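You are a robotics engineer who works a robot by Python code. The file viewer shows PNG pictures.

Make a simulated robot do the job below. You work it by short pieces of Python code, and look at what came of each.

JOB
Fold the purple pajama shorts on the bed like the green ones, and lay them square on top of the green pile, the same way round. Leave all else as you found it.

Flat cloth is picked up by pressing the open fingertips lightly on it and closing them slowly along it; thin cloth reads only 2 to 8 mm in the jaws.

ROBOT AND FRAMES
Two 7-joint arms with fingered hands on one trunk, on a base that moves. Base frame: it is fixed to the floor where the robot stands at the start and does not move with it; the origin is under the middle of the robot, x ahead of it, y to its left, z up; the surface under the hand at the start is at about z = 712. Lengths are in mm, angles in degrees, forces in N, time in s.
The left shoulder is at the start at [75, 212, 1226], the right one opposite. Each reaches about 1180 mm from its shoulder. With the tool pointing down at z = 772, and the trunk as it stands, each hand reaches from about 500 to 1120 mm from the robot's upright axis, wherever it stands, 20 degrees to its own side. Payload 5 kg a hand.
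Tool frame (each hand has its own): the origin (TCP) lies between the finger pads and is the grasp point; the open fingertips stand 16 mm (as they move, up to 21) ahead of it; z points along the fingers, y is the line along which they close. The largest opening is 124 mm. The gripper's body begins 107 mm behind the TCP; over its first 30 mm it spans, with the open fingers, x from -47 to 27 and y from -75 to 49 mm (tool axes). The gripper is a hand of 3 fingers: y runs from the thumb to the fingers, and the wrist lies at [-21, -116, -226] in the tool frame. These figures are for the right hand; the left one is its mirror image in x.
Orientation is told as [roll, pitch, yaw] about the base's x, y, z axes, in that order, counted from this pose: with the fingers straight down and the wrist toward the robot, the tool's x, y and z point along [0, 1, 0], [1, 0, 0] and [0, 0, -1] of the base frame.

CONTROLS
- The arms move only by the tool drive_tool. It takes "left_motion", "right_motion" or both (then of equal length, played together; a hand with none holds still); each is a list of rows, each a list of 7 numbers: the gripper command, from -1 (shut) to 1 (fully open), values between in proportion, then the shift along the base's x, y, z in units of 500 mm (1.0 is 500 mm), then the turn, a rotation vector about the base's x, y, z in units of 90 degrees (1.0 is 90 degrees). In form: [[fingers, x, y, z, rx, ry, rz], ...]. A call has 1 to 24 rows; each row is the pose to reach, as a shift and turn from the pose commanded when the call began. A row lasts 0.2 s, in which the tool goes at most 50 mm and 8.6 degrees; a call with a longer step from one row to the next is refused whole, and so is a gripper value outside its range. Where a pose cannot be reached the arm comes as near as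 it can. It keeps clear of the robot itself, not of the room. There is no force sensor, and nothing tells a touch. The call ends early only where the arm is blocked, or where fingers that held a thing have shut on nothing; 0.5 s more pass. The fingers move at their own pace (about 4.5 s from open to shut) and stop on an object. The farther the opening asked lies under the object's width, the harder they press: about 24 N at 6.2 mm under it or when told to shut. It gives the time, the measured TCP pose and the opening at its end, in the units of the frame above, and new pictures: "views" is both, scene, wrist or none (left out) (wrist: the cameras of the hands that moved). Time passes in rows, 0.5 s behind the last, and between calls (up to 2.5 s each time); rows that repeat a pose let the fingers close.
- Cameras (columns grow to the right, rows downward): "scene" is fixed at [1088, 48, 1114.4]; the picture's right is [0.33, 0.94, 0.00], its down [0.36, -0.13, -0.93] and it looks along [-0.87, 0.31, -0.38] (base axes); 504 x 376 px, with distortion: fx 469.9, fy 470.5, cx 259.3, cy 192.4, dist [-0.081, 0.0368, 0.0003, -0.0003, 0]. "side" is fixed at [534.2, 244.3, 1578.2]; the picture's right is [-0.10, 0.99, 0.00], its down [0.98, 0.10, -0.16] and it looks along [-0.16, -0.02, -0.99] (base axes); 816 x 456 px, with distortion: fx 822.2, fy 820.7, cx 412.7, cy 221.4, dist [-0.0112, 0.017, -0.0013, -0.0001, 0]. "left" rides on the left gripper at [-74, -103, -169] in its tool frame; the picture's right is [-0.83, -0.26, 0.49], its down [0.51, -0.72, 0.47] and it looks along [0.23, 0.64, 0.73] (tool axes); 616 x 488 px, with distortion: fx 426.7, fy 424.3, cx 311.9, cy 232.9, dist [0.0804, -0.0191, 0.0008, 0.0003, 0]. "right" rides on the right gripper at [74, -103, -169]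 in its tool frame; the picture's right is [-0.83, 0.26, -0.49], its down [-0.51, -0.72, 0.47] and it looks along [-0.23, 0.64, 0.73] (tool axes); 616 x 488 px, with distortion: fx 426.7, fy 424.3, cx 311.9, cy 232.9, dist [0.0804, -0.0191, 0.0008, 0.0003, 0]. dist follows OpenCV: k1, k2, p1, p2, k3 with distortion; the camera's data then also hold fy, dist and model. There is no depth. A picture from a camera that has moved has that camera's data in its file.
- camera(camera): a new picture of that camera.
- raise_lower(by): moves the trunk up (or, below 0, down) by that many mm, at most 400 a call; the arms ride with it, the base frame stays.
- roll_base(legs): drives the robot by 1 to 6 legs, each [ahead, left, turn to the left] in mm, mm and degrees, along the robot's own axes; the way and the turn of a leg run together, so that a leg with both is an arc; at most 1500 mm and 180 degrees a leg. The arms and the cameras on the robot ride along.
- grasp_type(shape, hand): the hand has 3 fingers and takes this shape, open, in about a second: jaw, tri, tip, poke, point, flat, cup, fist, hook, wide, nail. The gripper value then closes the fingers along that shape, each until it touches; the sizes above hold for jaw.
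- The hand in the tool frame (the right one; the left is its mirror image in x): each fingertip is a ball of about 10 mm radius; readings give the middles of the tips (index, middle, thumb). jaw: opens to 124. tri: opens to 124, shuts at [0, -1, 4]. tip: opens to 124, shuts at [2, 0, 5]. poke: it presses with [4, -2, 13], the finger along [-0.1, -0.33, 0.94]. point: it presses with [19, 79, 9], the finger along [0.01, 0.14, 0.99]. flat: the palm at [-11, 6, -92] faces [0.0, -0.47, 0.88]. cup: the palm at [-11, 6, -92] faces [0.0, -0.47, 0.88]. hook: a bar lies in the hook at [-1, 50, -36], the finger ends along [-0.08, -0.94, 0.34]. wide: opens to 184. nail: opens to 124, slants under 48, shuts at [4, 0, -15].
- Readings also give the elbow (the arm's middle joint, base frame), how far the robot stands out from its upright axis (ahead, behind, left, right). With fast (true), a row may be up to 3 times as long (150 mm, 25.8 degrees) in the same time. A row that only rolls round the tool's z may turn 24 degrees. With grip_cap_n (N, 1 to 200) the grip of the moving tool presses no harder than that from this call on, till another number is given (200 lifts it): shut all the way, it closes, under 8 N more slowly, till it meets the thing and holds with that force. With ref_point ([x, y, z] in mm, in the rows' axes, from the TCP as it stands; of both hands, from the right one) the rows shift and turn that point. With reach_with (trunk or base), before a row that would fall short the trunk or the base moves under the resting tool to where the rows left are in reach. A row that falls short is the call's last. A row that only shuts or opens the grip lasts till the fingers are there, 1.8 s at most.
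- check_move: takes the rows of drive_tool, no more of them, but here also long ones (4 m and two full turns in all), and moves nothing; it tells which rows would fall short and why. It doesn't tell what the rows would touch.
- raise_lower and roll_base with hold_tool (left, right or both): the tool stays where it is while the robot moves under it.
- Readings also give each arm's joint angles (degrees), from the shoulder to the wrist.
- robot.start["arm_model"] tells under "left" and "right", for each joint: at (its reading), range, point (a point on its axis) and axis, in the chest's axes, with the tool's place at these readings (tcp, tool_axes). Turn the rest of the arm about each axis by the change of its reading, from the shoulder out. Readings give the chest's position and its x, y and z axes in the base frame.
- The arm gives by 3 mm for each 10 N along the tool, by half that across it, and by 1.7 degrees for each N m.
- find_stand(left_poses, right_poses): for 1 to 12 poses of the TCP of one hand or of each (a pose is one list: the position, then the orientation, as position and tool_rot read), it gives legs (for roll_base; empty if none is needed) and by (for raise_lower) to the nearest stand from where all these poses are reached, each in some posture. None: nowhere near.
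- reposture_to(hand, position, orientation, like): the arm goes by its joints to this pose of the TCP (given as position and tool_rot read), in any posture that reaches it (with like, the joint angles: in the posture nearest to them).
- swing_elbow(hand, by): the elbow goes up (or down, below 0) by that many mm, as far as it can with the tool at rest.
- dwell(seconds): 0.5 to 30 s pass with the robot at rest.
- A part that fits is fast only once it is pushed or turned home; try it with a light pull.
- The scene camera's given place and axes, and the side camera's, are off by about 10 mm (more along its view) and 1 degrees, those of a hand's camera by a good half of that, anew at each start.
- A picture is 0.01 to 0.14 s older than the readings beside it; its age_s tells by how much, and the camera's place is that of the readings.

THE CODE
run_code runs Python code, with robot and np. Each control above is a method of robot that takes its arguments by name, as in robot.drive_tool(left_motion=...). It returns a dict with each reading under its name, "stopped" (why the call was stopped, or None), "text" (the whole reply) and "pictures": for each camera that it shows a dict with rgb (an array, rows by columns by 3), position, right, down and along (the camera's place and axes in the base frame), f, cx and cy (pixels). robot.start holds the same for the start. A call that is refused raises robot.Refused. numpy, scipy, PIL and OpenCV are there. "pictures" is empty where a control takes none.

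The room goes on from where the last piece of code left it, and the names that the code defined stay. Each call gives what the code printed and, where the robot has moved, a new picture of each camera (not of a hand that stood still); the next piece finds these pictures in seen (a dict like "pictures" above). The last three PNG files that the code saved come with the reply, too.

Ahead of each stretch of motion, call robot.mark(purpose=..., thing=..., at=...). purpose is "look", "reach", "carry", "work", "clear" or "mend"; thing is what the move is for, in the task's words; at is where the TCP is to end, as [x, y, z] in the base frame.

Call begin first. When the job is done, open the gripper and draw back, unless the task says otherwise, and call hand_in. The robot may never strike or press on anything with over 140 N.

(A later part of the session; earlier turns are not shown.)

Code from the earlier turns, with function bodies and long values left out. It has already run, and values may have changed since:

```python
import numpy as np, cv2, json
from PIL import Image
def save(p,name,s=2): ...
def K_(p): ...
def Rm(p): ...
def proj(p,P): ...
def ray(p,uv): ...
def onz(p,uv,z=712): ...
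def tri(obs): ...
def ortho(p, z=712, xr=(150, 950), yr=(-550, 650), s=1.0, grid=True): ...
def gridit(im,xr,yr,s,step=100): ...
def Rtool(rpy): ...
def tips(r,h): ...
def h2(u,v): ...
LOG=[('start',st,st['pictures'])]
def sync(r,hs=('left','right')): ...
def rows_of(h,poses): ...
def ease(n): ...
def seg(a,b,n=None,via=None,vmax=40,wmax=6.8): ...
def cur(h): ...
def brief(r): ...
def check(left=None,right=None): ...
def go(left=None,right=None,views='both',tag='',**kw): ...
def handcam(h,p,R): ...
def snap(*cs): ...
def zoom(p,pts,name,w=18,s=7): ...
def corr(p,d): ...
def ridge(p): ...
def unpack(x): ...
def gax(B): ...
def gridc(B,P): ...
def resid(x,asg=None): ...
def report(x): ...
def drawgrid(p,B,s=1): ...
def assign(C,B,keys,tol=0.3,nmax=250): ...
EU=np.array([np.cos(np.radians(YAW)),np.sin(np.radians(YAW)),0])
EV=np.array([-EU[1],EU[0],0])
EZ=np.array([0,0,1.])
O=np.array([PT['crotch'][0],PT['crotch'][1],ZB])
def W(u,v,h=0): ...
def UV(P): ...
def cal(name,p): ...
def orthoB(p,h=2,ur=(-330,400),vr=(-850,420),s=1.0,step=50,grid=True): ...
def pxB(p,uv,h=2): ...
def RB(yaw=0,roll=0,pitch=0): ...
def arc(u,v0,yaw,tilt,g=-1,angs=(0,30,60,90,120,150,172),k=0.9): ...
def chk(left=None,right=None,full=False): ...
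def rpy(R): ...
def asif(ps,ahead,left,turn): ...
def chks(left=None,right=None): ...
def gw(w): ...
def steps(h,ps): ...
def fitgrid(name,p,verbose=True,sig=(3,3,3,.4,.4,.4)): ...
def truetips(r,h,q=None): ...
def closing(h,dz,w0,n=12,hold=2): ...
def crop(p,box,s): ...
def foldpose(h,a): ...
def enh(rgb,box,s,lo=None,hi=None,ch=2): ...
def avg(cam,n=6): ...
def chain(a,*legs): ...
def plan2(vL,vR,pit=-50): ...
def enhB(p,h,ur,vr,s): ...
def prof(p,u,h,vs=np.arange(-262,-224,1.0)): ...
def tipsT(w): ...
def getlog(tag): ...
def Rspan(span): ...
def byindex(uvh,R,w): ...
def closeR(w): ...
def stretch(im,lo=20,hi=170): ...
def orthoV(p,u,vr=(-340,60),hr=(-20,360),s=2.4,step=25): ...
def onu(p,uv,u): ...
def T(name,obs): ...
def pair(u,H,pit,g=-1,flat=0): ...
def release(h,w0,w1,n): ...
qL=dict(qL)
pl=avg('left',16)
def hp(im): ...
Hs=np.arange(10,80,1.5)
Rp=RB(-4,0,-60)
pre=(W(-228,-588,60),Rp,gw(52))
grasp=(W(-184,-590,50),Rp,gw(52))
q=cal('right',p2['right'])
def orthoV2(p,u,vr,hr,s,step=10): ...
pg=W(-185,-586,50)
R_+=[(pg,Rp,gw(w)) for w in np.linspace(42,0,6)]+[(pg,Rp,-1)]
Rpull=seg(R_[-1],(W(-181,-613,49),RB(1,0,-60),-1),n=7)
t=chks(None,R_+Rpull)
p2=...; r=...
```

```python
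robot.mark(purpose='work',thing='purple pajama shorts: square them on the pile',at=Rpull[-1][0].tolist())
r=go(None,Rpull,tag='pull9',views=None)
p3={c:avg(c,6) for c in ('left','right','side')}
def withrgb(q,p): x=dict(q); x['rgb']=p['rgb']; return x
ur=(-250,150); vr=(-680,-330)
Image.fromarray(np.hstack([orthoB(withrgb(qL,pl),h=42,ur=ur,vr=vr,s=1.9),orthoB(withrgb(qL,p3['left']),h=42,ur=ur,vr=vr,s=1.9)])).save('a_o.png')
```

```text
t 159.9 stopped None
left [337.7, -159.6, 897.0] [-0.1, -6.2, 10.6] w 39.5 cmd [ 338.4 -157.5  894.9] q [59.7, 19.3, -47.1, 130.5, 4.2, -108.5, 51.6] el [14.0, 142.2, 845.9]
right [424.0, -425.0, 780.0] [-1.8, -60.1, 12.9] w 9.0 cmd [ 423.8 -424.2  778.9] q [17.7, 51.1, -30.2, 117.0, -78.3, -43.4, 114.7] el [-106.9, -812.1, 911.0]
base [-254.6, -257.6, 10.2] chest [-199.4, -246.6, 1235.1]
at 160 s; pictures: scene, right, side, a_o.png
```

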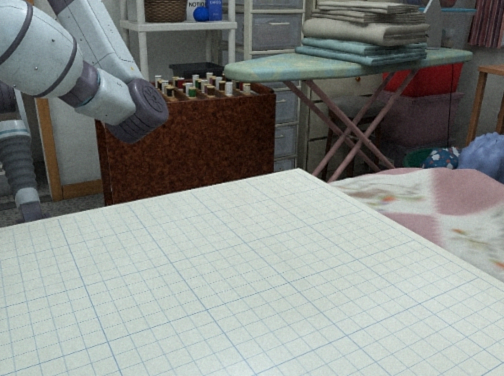

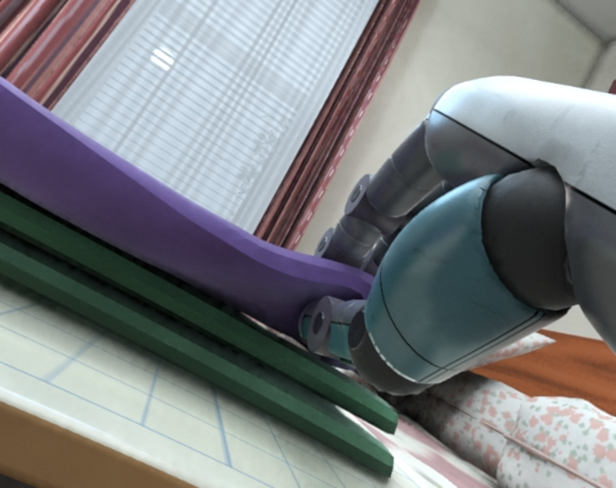

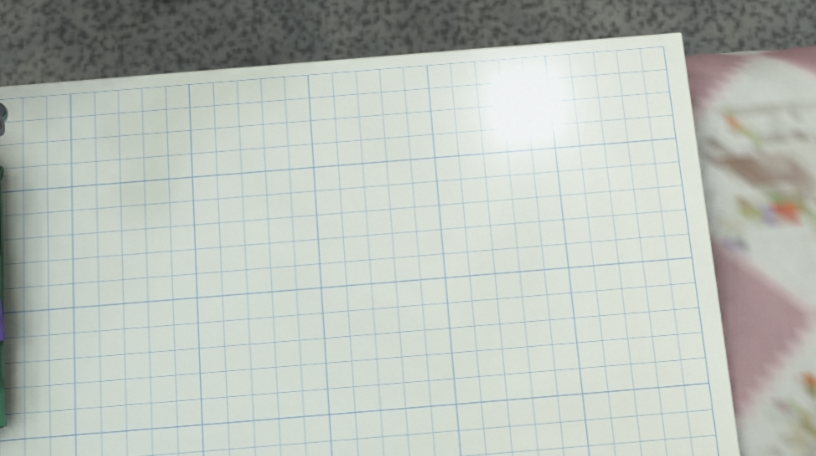

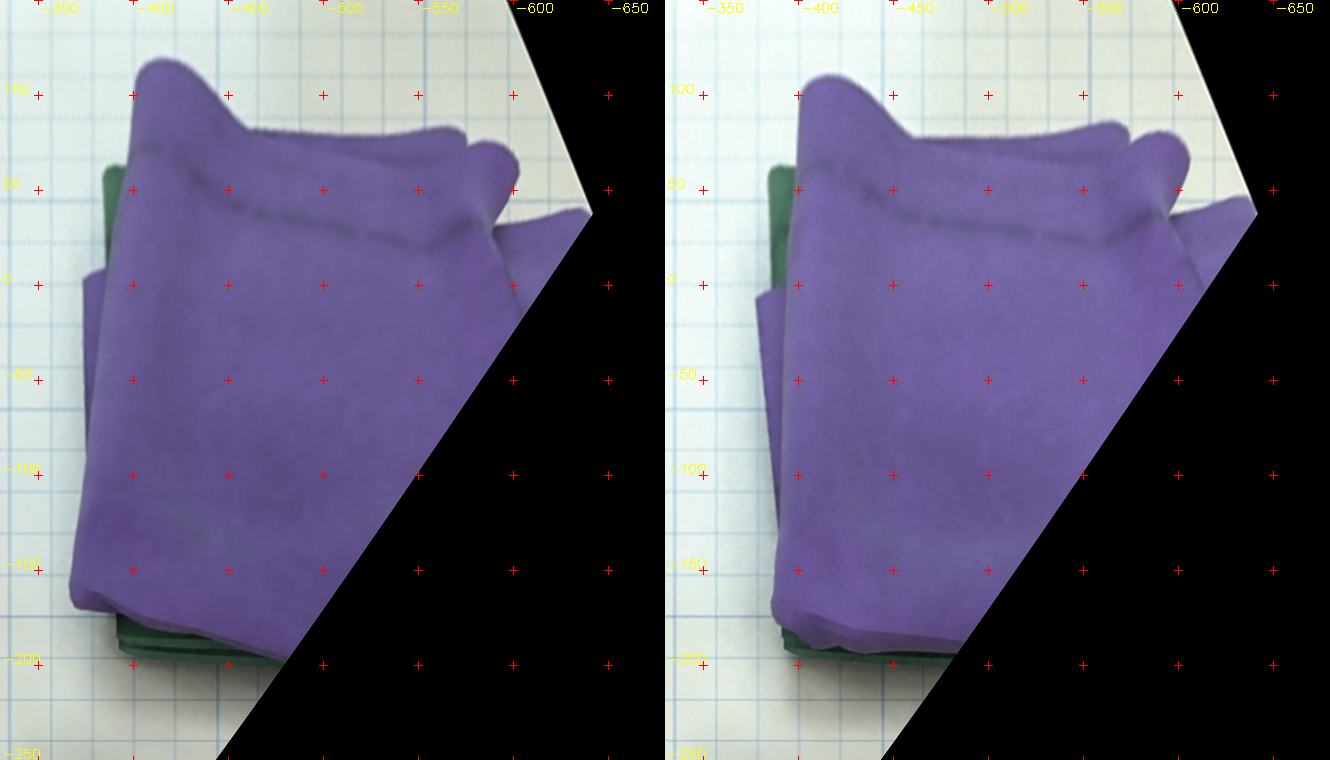

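```python
Ra=release('right',9,38,6)
Rb=chain(Ra[-1],((Ra[-1][0]-EU*50-EZ*3,Ra[-1][1],Ra[-1][2]),4))
Rc=seg(Rb[-1],(W(-205,-690,165),RB(0,0,-6),gw(38)),n=11,via=W(-262,-625,115))
R_=Ra+Rb+Rc
print(len(R_),steps('right',R_)); t=chks(None,R_); print(t)
if 'every row' in t:
    robot.mark(purpose='clear',thing='purple pajama shorts',at=R_[-1][0].tolist())
    r=go(None,R_,tag='rel9',views='wrist')
    p4={c:avg(c,8) for c in ('left','right')}
    qL=withrgb(fitgrid('left',p4['left']),p4['left']); qR=withrgb(fitgrid('right',p4['right']),p4['right'])
    ur=(-250,150); vr=(-730,-330)
    Image.fromarray(np.hstack([orthoB(qL,h=40,ur=ur,vr=vr,s=1.8),orthoB(qR,h=40,ur=ur,vr=vr,s=1.8)])).save('a_o.png')
    Image.fromarray(stretch(crop(p4['right'],(0,0,340,400),3),10,210)).save('a_r.png')
```

```text
21 (np.float64(16.3), np.float64(6.1))
every row is in reach
t 165.1 stopped None
left [337.7, -159.7, 897.0] [-0.1, -6.2, 10.6] w 39.5 cmd [ 338.4 -157.5  894.9] q [59.7, 19.3, -47.1, 130.5, 4.1, -108.5, 51.6] el [14.0, 142.2, 845.9]
right [414.6, -505.1, 895.8] [0.3, -6.0, 10.8] w 37.5 cmd [ 414.6 -504.4  894.9] q [46.0, 77.7, -29.0, 130.1, 40.9, -60.2, 53.8] el [3.0, -897.0, 1122.0]
base [-254.6, -257.6, 10.2] chest [-199.5, -246.7, 1235.3]
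left n 400 d [-6.53 -1.72  5.85 -0.06 -0.38  0.07] med 0.17
right n 400 d [-2.85 -5.6   2.31  0.14  0.16  0.25] med 0.21
at 165 s; pictures: scene, right, side, a_o.png, a_r.png
```

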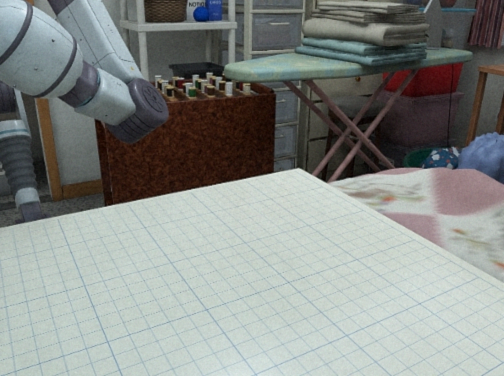

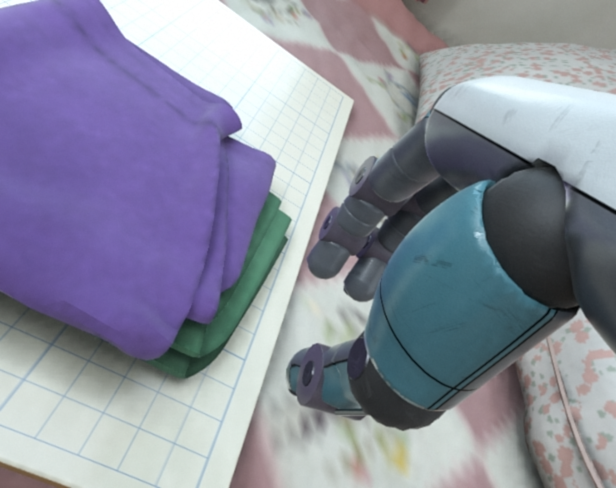

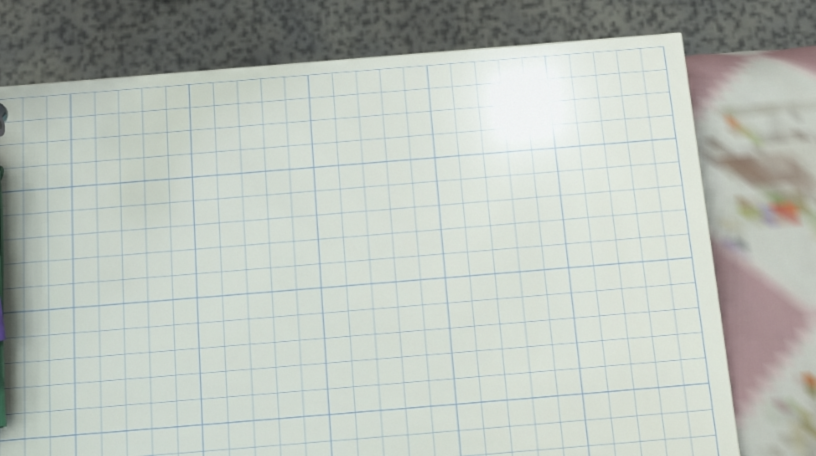

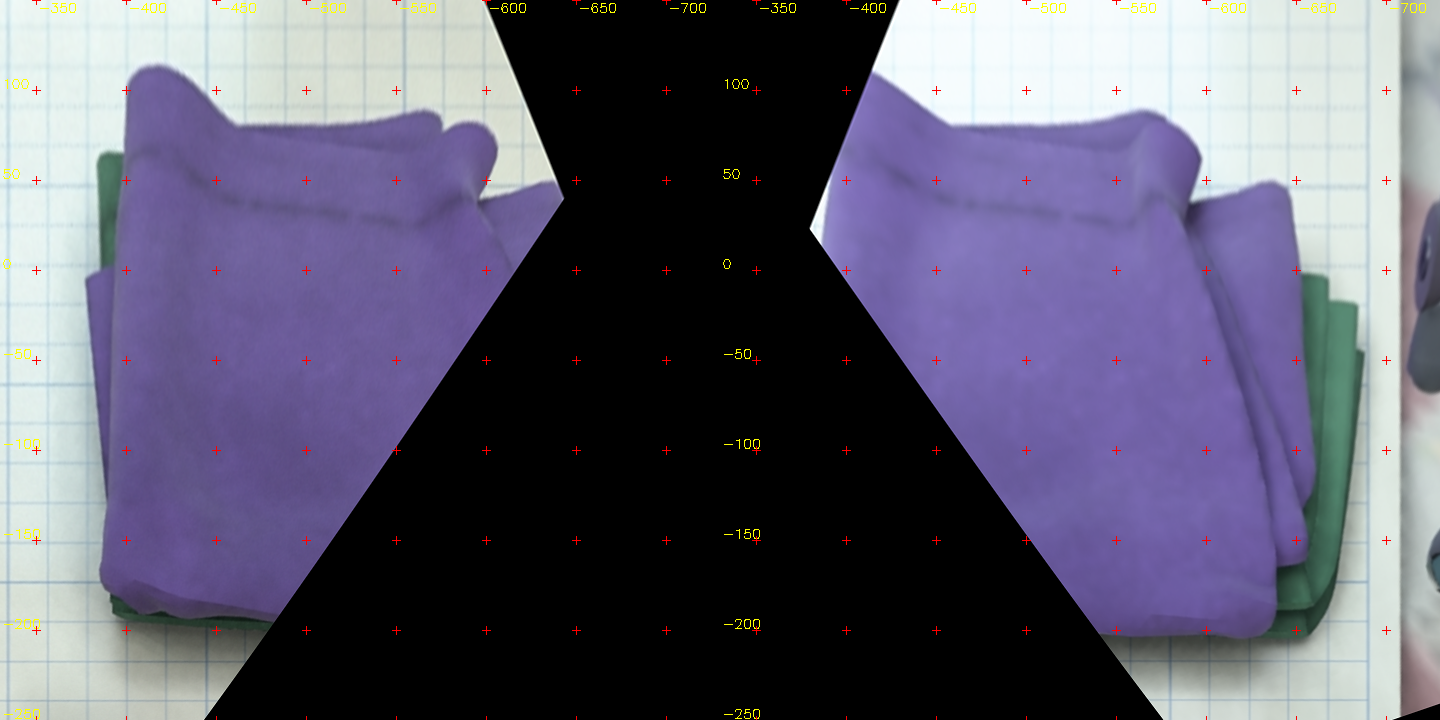

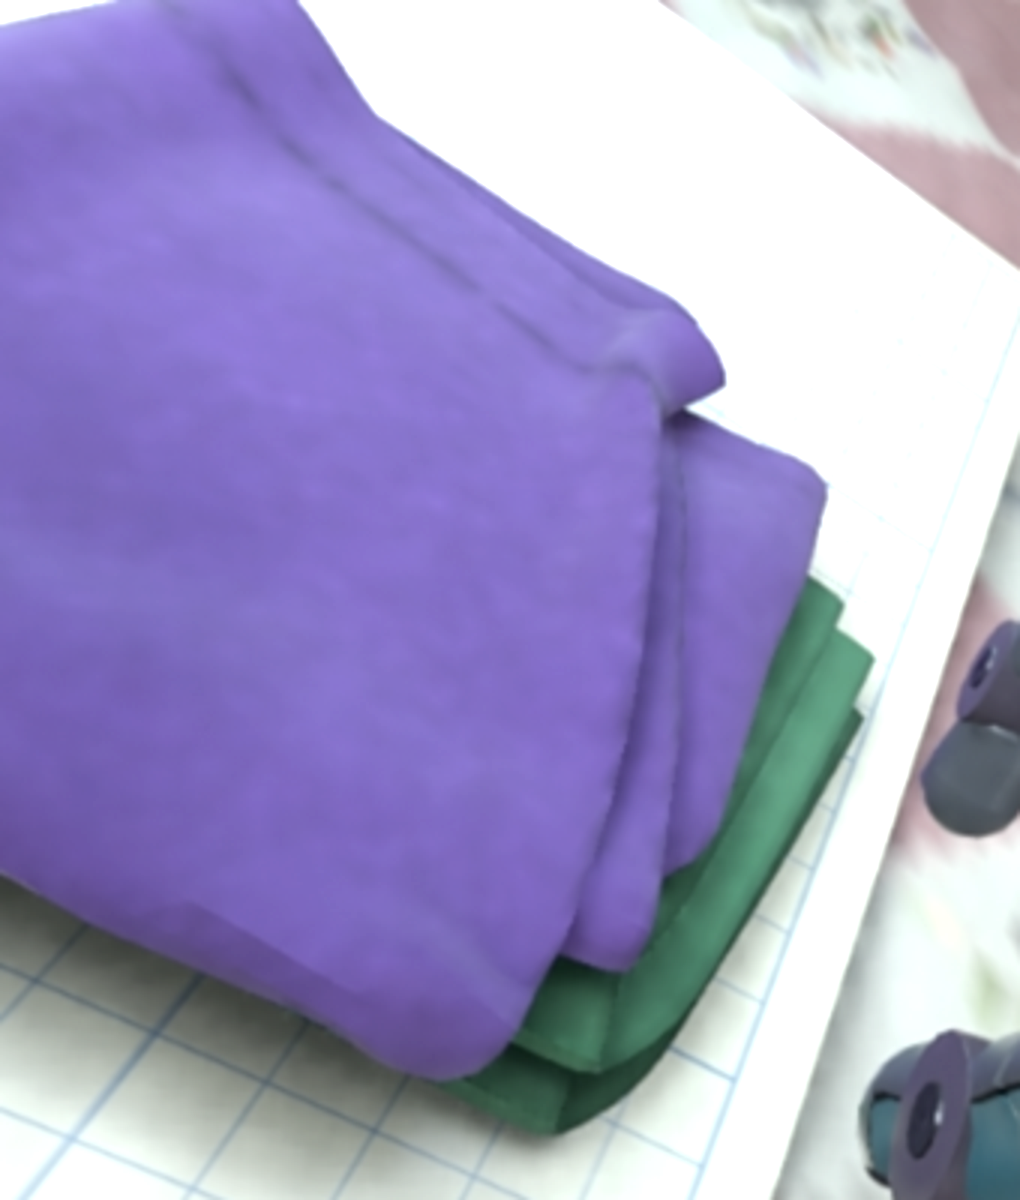

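```python
R0_=RB(-2,0,0); R1_=RB(2,0,0); g=gw(38)
a=(W(-8,-556,48.5),R0_,g); b=(W(14,-557,48.5),R1_,g)
Rin=seg(cur('right'),(W(-10,-556,72),R0_,g),n=10,via=W(-50,-575,150))+chain((W(-10,-556,72),R0_,g),(a,3))
Rst=chain(a,(b,5))+[b]
Rup=chain(b,((W(14,-557,85),R1_,g),3))
Rout=seg(Rup[-1],(W(-205,-690,175),RB(0,0,-6),gw(60)),n=10,via=W(-20,-580,160))
print(len(Rin+Rst+Rup),steps('right',Rin+Rst+Rup+Rout)); t=chks(None,Rin+Rst+Rup); print(t)
if 'every row' in t:
    robot.mark(purpose='work',thing='purple pajama shorts: smooth the top layer',at=b[0].tolist())
    r=go(None,Rin+Rst+Rup,tag='stroke10',views='wrist')
    p5={c:avg(c,6) for c in ('left','right')}
    ur=(-250,150); vr=(-680,-330)
    Image.fromarray(np.hstack([orthoB(qL,h=42,ur=ur,vr=vr,s=1.9),orthoB(withrgb(qL,p5['left']),h=42,ur=ur,vr=vr,s=1.9)])).save('a_o.png')
```

```text
22 (np.float64(38.6), np.float64(0.8))
every row is in reach
t 169.8 stopped None
left [337.7, -159.7, 897.0] [-0.1, -6.2, 10.6] w 39.5 cmd [ 338.4 -157.5  894.9] q [59.7, 19.3, -47.1, 130.5, 4.1, -108.5, 51.6] el [13.0, 142.0, 846.0]
right [604.8, -333.5, 815.8] [0.1, -0.2, 12.8] w 38.5 cmd [ 604.9 -332.8  814.9] q [70.6, 39.2, -43.1, 95.8, 34.4, -72.6, 35.6] el [181.0, -681.1, 959.1]
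base [-254.6, -257.6, 10.2] chest [-199.5, -246.7, 1235.6]
at 170 s; pictures: scene, right, side, a_o.png
```

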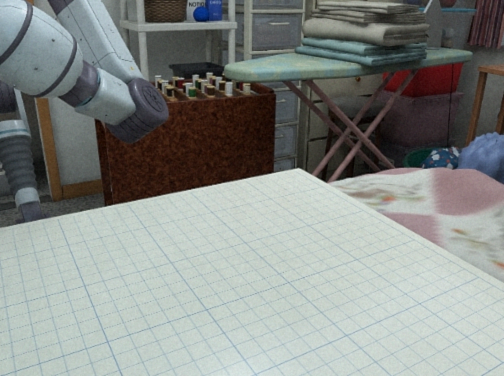

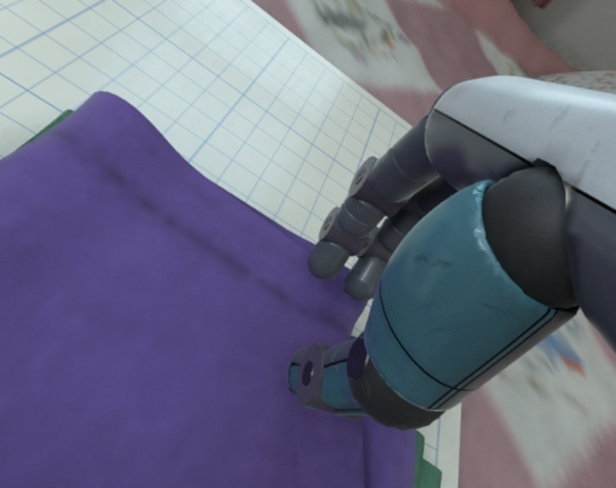

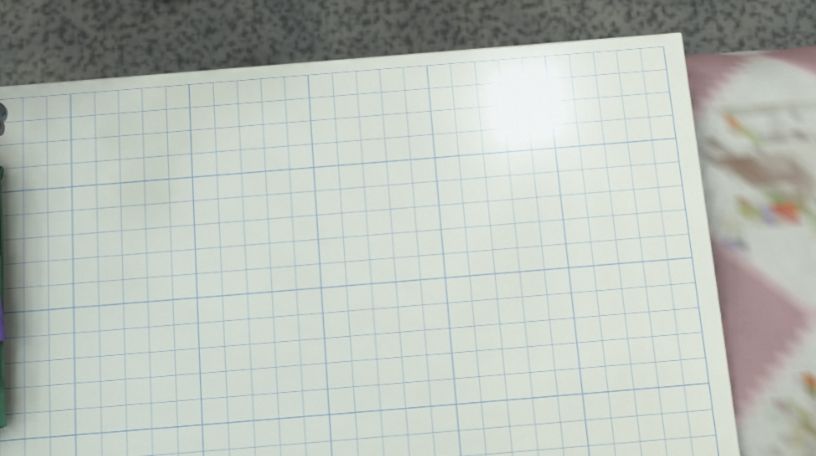

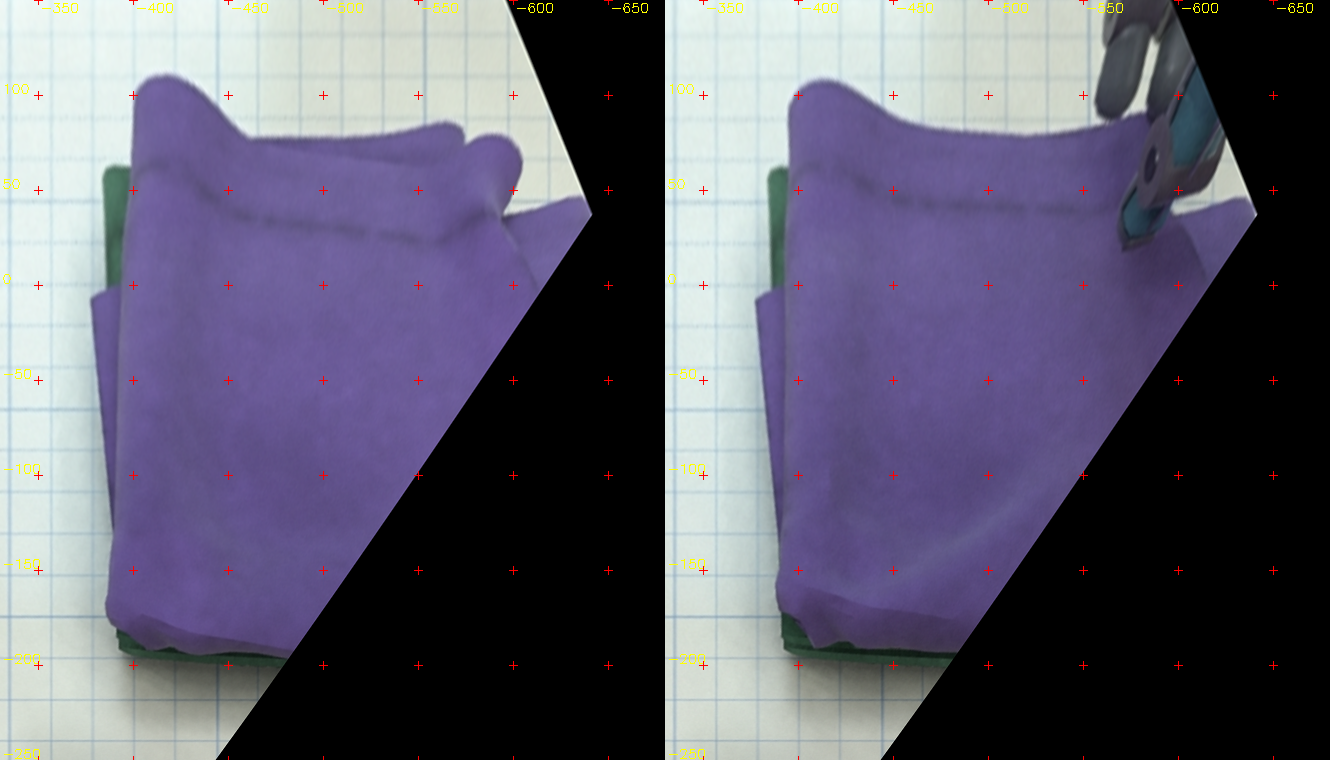

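```python
Rout=seg(cur('right'),(W(-215,-690,185),RB(0,0,-6),gw(90)),n=11,via=W(-30,-585,165))
print(steps('right',Rout)); t=chks(None,Rout); print(t)
if 'every row' in t:
    robot.mark(purpose='clear',thing='purple pajama shorts',at=Rout[-1][0].tolist())
    r=go(None,Rout,tag='clear10',views='wrist')
    p6={c:avg(c,12) for c in ('left','right')}
    qL=withrgb(fitgrid('left',p6['left']),p6['left']); qR=withrgb(fitgrid('right',p6['right']),p6['right'])
    ur=(-250,150); vr=(-730,-330)
    Image.fromarray(np.hstack([orthoB(qL,h=40,ur=ur,vr=vr,s=1.8),orthoB(qR,h=40,ur=ur,vr=vr,s=1.8)])).save('a_o.png')
    Image.fromarray(np.hstack([stretch(crop(p6['left'],(316,0,616,400),2),10,210),stretch(crop(p6['right'],(0,0,340,400),2),10,210)])).save('a_r.png')
```

```text
(np.float64(35.9), np.float64(0.7))
every row is in reach
t 173.0 stopped None
left [337.7, -159.7, 897.0] [-0.1, -6.2, 10.6] w 39.5 cmd [ 338.4 -157.5  894.9] q [59.7, 19.3, -47.1, 130.5, 4.1, -108.5, 51.6] el [13.0, 142.0, 846.0]
right [404.0, -507.9, 916.1] [-0.1, -6.0, 10.6] w 88.2 cmd [ 404.8 -506.2  914.9] q [44.9, 79.8, -26.3, 132.2, 42.6, -61.3, 54.6] el [-3.0, -901.9, 1139.1]
base [-254.6, -257.6, 10.2] chest [-199.5, -246.7, 1235.5]
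left n 400 d [-6.6  -1.52  5.39 -0.08 -0.37  0.07] med 0.17
right n 400 d [-3.83 -5.47  2.13  0.02  0.1   0.21] med 0.16
at 173 s; pictures: scene, right, side, a_o.png, a_r.png
```

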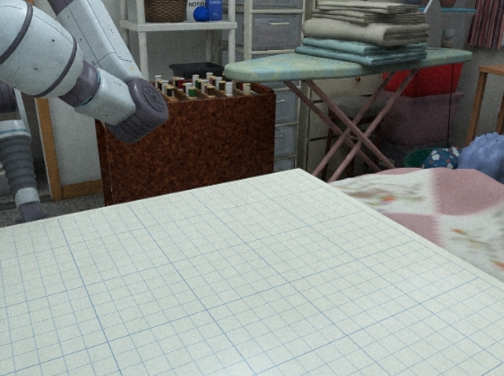

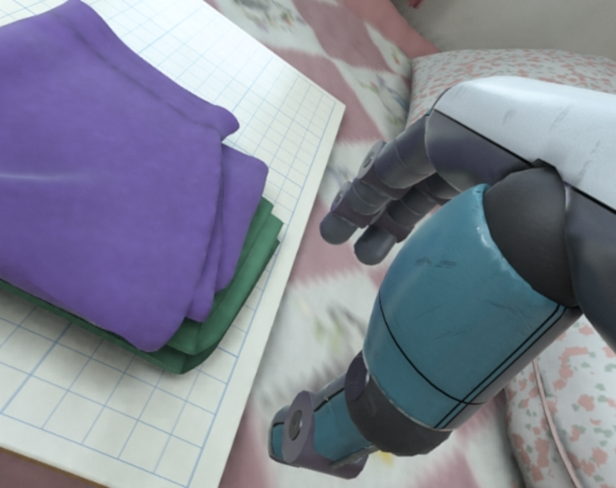

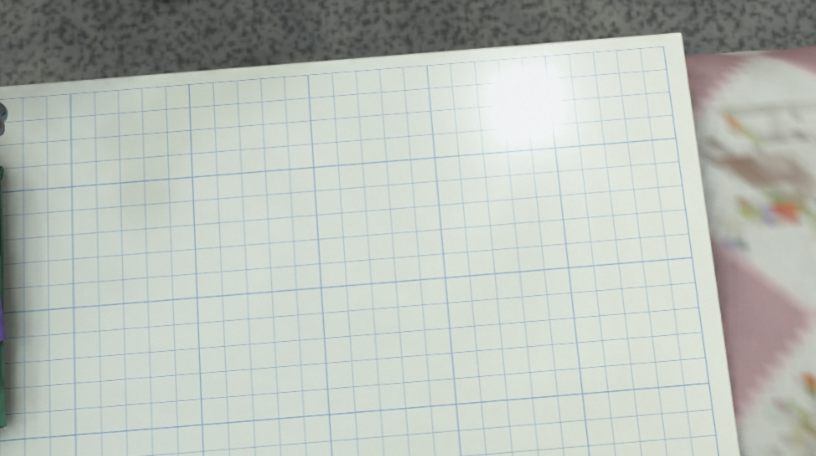

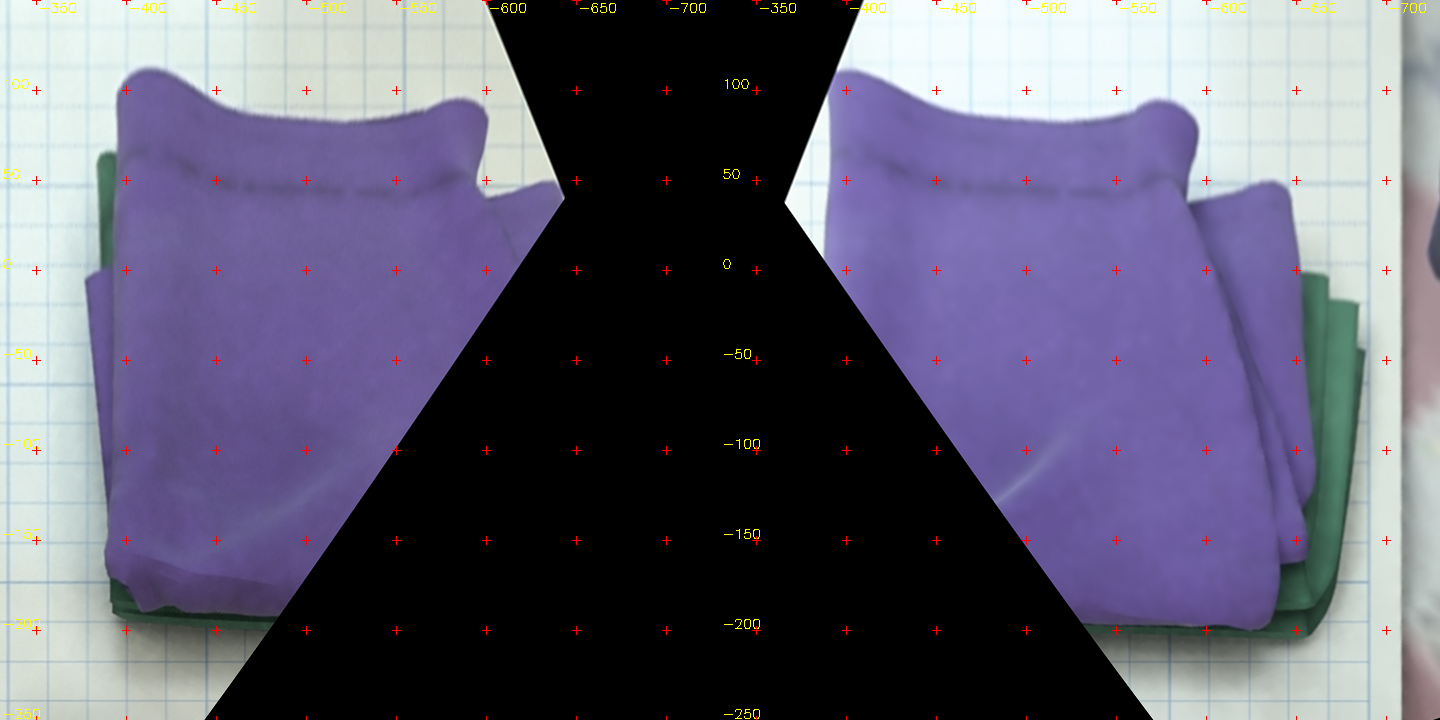

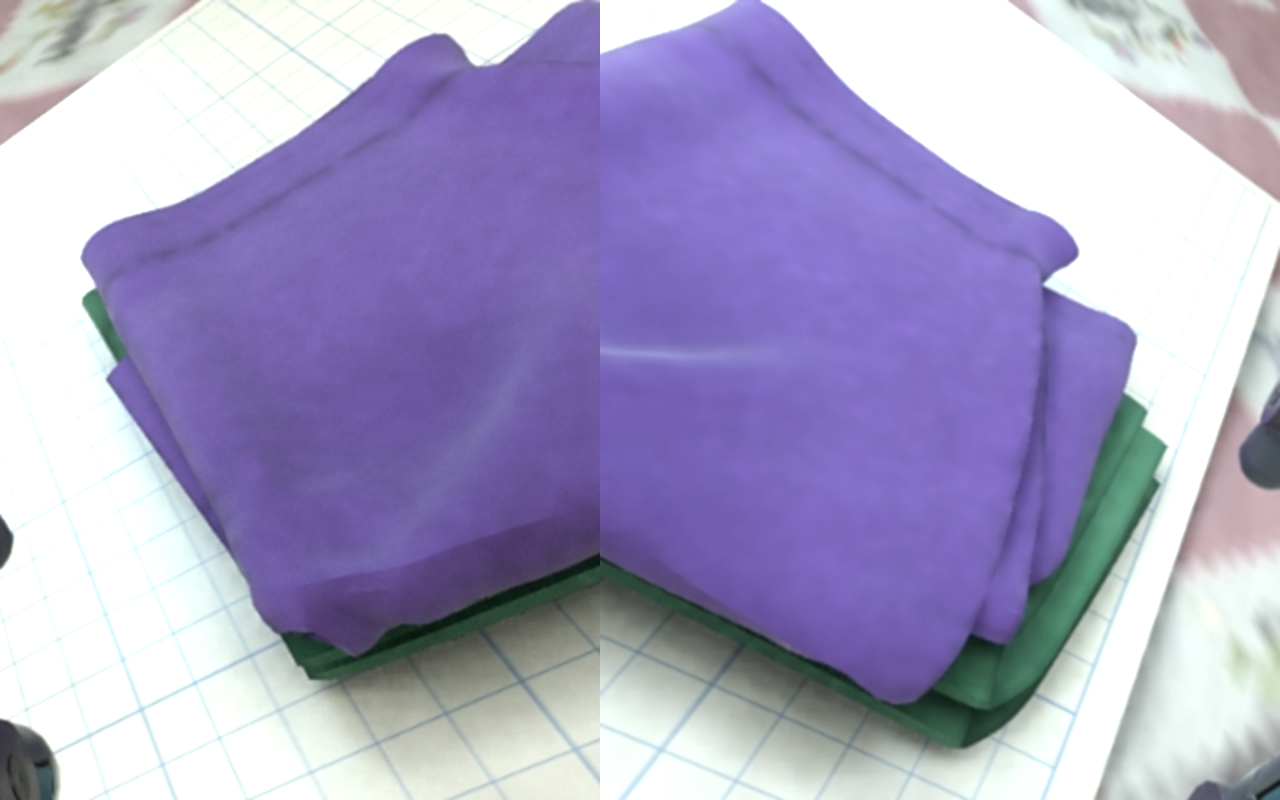

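```python
ur=(-230,130); vr=(-660,-350); C=[]
for h in Hs:
    a=orthoB(qL,h=h,ur=ur,vr=vr,s=1,grid=False); b=orthoB(qR,h=h,ur=ur,vr=vr,s=1,grid=False)
    m=((a.sum(2)>0)&(b.sum(2)>0)).astype(np.float32); a=hp(a)*m; b=hp(b)*m
    G=lambda x:cv2.GaussianBlur(x,(0,0),10)
    C.append(G(a*b)/np.sqrt(G(a*a)*G(b*b)+1e-4))
C=np.array(C); best=Hs[C.argmax(0)]; sc=C.max(0)
print('v   ',list(range(-390,-640,-25)))
for u in range(80,-220,-20):
    print(u,[ (int(best[ur[1]-u,vr[1]-v]) if sc[ur[1]-u,vr[1]-v]>0.45 else None) for v in range(-390,-640,-25)])
# earlier wrist picture with most green
cands=[]
for tag,rr,pp in LOG:
    for c,p in (pp or {}).items():
        if c=='right':
            im=p['rgb'].astype(int); gm=((im[...,1]-im[...,0])>25)&((im[...,1]-im[...,2])>12); cands.append((gm.sum(),tag,p))
cands.sort(key=lambda x:-x[0]); print([(c[0],c[1]) for c in cands[:6]])
ims=[orthoB(cal('right',c[2]),h=24,ur=(-250,150),vr=(-730,-330),s=1.2) for c in cands[:3]]
Image.fromarray(np.hstack(ims)).save('a_o.png')
```

```text
v    [-390, -415, -440, -465, -490, -515, -540, -565, -590, -615]
80 [41, 43, 49, 44, 41, 38, 40, 50, 50, 62]
60 [31, 47, 50, 44, 44, 44, 46, 52, 46, 35]
40 [32, None, 47, 43, 44, 44, 43, 47, 46, 61]
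20 [None, None, 47, 44, 46, 46, 44, 47, 50, 70]
0 [76, 29, 47, 47, 47, 70, 46, 47, None, None]
-20 [77, None, 49, 47, 47, 47, 47, 47, 50, 14]
-40 [76, None, None, 47, 47, 47, 47, None, None, 43]
-60 [None, None, None, 47, 47, 47, 47, None, None, None]
-80 [None, None, 50, None, 47, 49, 50, None, None, None]
-100 [None, None, 52, None, None, 56, 64, 61, None, None]
-120 [None, None, None, None, None, 64, 71, 70, None, None]
-140 [None, None, None, 19, 41, 10, 76, None, None, None]
-160 [None, None, None, None, 70, 16, 79, None, None, None]
-180 [None, None, None, None, 70, 47, None, None, None, None]
-200 [None, None, None, None, None, None, None, None, None, None]
[(np.int64(89873), 'look1'), (np.int64(76802), 'rolled2'), (np.int64(22924), 'lay8a'), (np.int64(22324), 'smooth1'), (np.int64(17720), 'flatten2'), (np.int64(14364), 'rolled3')]
at 173 s; pictures: a_o.png
```

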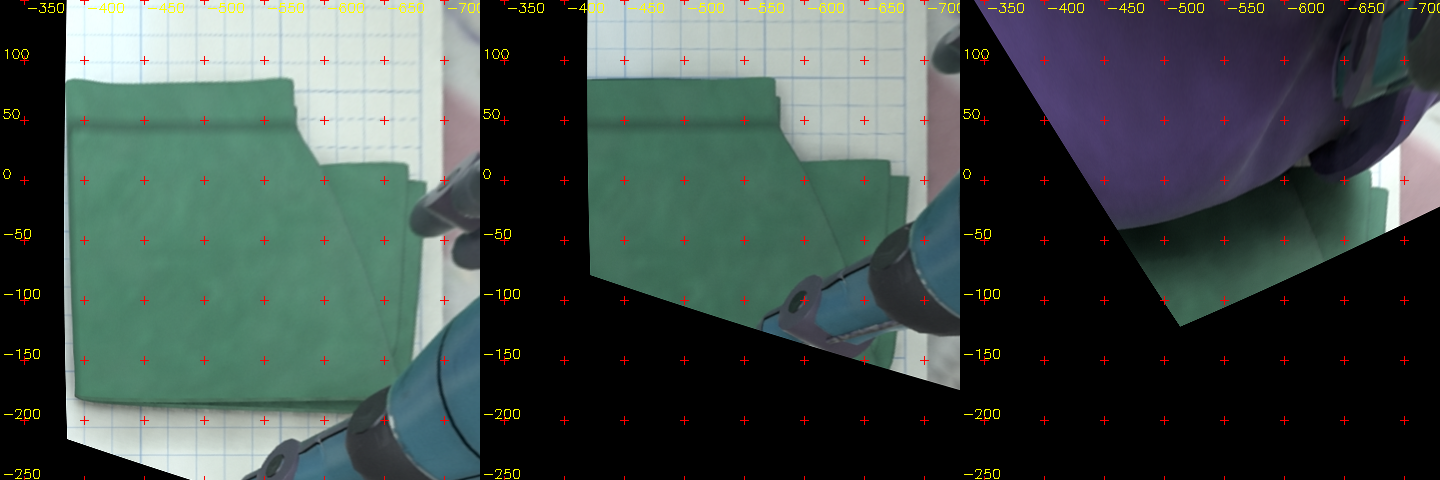

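```python
pl=avg('left',30); pr=avg('right',30); qL=withrgb(qL,pl); qR=withrgb(qR,pr)
ur=(-215,-40); vr=(-620,-400); s=3
def tex(q,h):
    im=orthoB(q,h=h,ur=ur,vr=vr,s=s,grid=False).astype(np.float32)
    g=im[...,2]-0.9*im[...,1]*0  # blue
    g=im[...,0]+im[...,2]
    g=cv2.GaussianBlur(g,(0,0),2)/ (cv2.GaussianBlur(g,(0,0),25)+1e-3)
    return gridit(np.repeat(np.clip((g-1)*2500+128,0,255).astype(np.uint8)[...,None],3,2),ur,vr,s,25)
Image.fromarray(np.vstack([np.hstack([tex(qL,h),tex(qR,h)]) for h in (50,68)])).save('a_o.png')
```

```text
at 173 s; pictures: a_o.png
```

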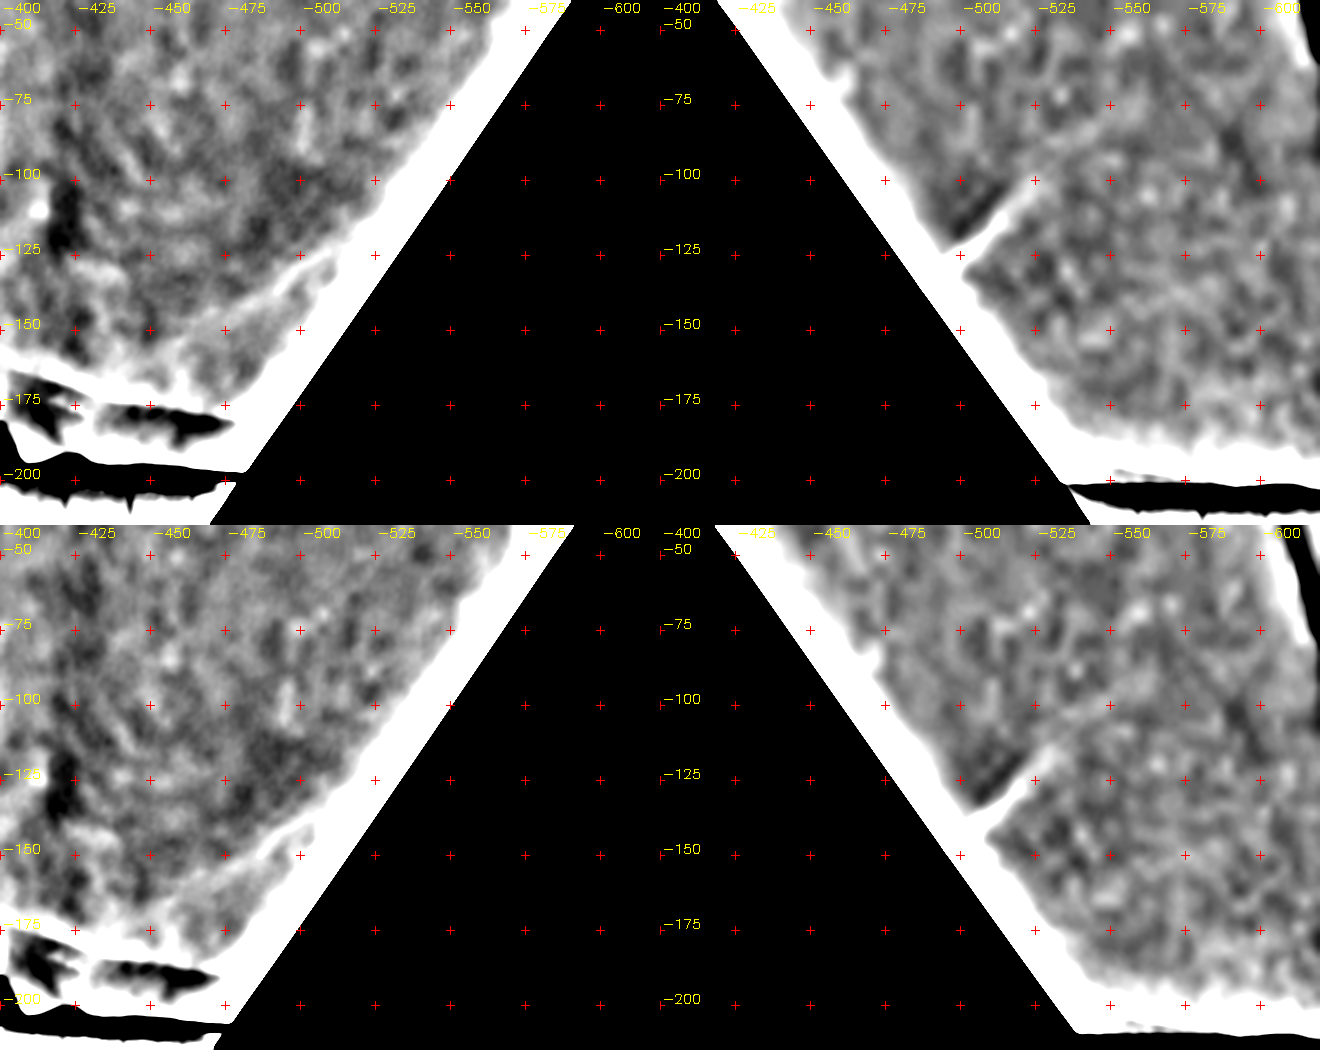

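```python
ur=(-215,60); vr=(-640,-380); s=2
def tx(q,h=47):
    im=orthoB(q,h=h,ur=ur,vr=vr,s=s,grid=False).astype(np.float32)
    m=((im[...,2]-im[...,1])>15).astype(np.float32); m=cv2.erode(m,np.ones((7,7)))
    g=im[...,0]+im[...,2]
    B=lambda x,sg:cv2.GaussianBlur(x*m,(0,0),sg)/(cv2.GaussianBlur(m,(0,0),sg)+1e-6)
    return (np.clip(B(g,1.6)/(B(g,9)+1e-3)-1,-.025,.025)*m).astype(np.float32),m
def flow(A,Bq,vs):
    a,ma=tx(A); b,mb=tx(Bq)
    for u in range(20,-190,-20):
        row=[]
        for v in vs:
            y=int((ur[1]-u)*s); x=int((vr[1]-v)*s); hw=26
            t=a[y-hw:y+hw,x-hw:x+hw]
            if ma[y-hw:y+hw,x-hw:x+hw].mean()<0.8: row.append('      -      '); continue
            y0=max(0,y-hw-80); x0=max(0,x-hw-36); S_=b[y0:y+hw+24,x0:x+hw+36]
            c=cv2.matchTemplate(S_,t,cv2.TM_CCOEFF_NORMED); iy,ix=np.unravel_index(c.argmax(),c.shape)
            row.append('%4.0f,%4.0f(%.2f)'%(-(y0+iy-(y-hw))/s,-(x0+ix-(x-hw))/s,c.max()))
        print(u,' '.join(row))
flow(withrgb(qL,p4['left']),qL,(-410,-435,-460,-485,-510))
qR4=withrgb(fitgrid('right',p4['right']),p4['right'])
flow(qR4,qR,(-510,-535,-560,-585,-610))
```

```text
20    1,   1(0.81)    4,   2(0.69)    8,   3(0.92)   10,   4(0.92)   12,   3(0.95)
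0    3,  -0(0.70)    6,  -0(0.55)    8,   0(0.72)   10,   2(0.69)   12,   0(0.74)
-20    4,  -3(0.77)    8,  -2(0.61)    8,  -2(0.71)   10,  -2(0.73)   13,  -1(0.64)
-40    5,  -4(0.81)    6,  -4(0.64)    8,  -4(0.84)   12,  -2(0.72)   14,  -2(0.67)
-60    4,  -4(0.72)   34,  -2(0.59)    8,  -4(0.82)   11,  -5(0.77)   12,  -4(0.83)
-80   34,  -3(0.61)  -12, -16(0.53)    8,  -6(0.83)   10,  -6(0.80)   12,  -5(0.85)
-100    3,  -6(0.58)    6,  -6(0.48)    8,  -7(0.76)    8,  -6(0.72)   12,  -6(0.52)
-120    2,  -7(0.66)   35,  11(0.38)    8,  -8(0.69)   10,  -8(0.49)  -12,  -4(0.47)
-140   40,  -6(0.49)   14,  -4(0.42)   19,  -6(0.41)   34,  10(0.49)   20,  -6(0.45)
-160   12,  -2(0.62)    6,  -7(0.56)   30,  -2(0.35)   38,   6(0.30)       -      
-180   14,  -4(0.69)   13, -10(0.79)   14,  -8(0.82)       -             -      
right n 400 d [-2.88 -5.34  2.46  0.11  0.16  0.24] med 0.18
20   12,   2(0.94)   15,   2(0.93)   16,   0(0.80)   12,  -1(0.72)    2,  -2(0.68)
0   12,   0(0.82)   14,   0(0.89)   17,  -0(0.80)   16,  -1(0.93)   -8,  -8(0.87)
-20   13,  -2(0.81)   16,  -2(0.79)   17,  -1(0.81)   16,  -1(0.97)   17,   0(0.81)
-40   14,  -2(0.82)   16,  -2(0.84)   18,  -2(0.80)   18,  -0(0.91)   -6,  -8(0.67)
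-60   12,  -4(0.90)   16,  -3(0.75)   18,  -2(0.90)   18,  -0(0.88)   34,   4(0.87)
-80   12,  -5(0.86)   16,  -3(0.79)   18,  -2(0.83)   18,  -0(0.83)   18,  -0(0.94)
-100    9,  18(0.52)   16,  -2(0.74)   17,  -2(0.79)   16,  -0(0.70)   18,   0(0.94)
-120  -12,   2(0.49)   18,  -3(0.57)   16,  -3(0.72)   16,  -1(0.55)   18,   0(0.92)
-140  -12,   2(0.43)   14,  -4(0.61)   12,  -2(0.69)   14,   0(0.73)   16,  -1(0.83)
-160       -         14,  -3(0.82)   12,  -2(0.75)   14,  -2(0.78)   16,  -2(0.61)
-180       -         14,  -2(0.48)   14,  -2(0.62)   14,  -2(0.56)   10,  12(0.45)
at 173 s; pictures: none, as the robot has not moved
```

```python
p0=robot.start['pictures']; print(p0.keys())
a=orthoB(cal('side',p0['side']),h=2,ur=(-260,320),vr=(-380,360),s=0.95); b=orthoB(cal('scene',p0['scene']),h=2,ur=(-260,320),vr=(-380,360),s=0.95)
Image.fromarray(np.hstack([a,b])).save('a_o.png')
Image.fromarray(stretch(orthoB(qR,h=33,ur=(-220,110),vr=(-710,-530),s=3.2,step=25),10,200)).save('a_r.png')
```

```text
dict_keys(['scene', 'right', 'left', 'side'])
at 173 s; pictures: a_o.png, a_r.png
```

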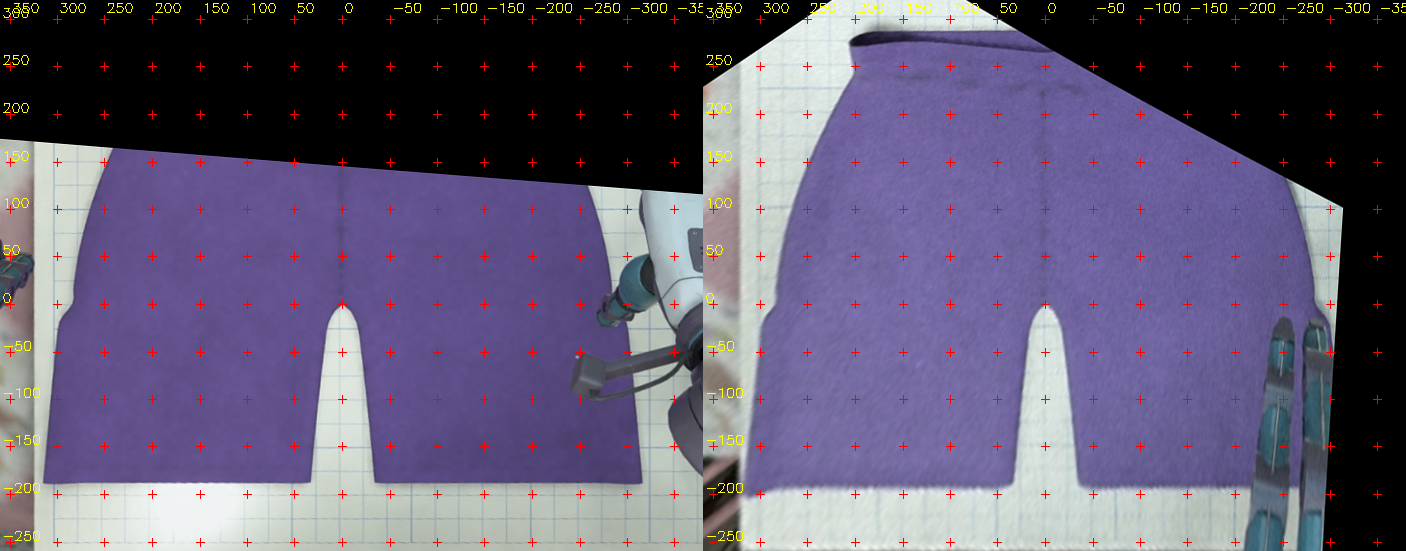

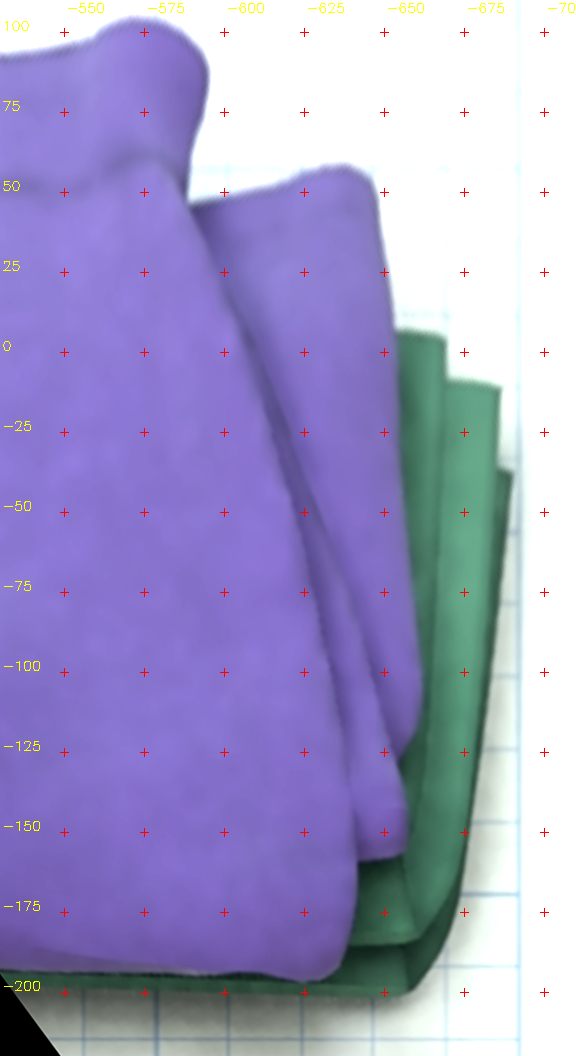

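```python
q5=withrgb(fitgrid('right',p5['right']),p5['right'])
ur=(-120,110); vr=(-700,-560)
rows=[]
for h in (22,30,38):
    rows.append(np.hstack([stretch(orthoB(q,h=h,ur=ur,vr=vr,s=1.9,step=25),10,200) for q in (q5,qR)]))
Image.fromarray(np.hstack(rows)).save('a_o.png')
lay=[x for x in LOG if x[0]=='lay8a'][0][2]
Image.fromarray(stretch(crop(lay['right'],(120,270,420,450),4),0,120)).save('a_r.png')
```

```text
right n 400 d [-2.27 -2.2   0.05 -0.   -0.22  0.14] med 0.15
at 173 s; pictures: a_o.png, a_r.png
```

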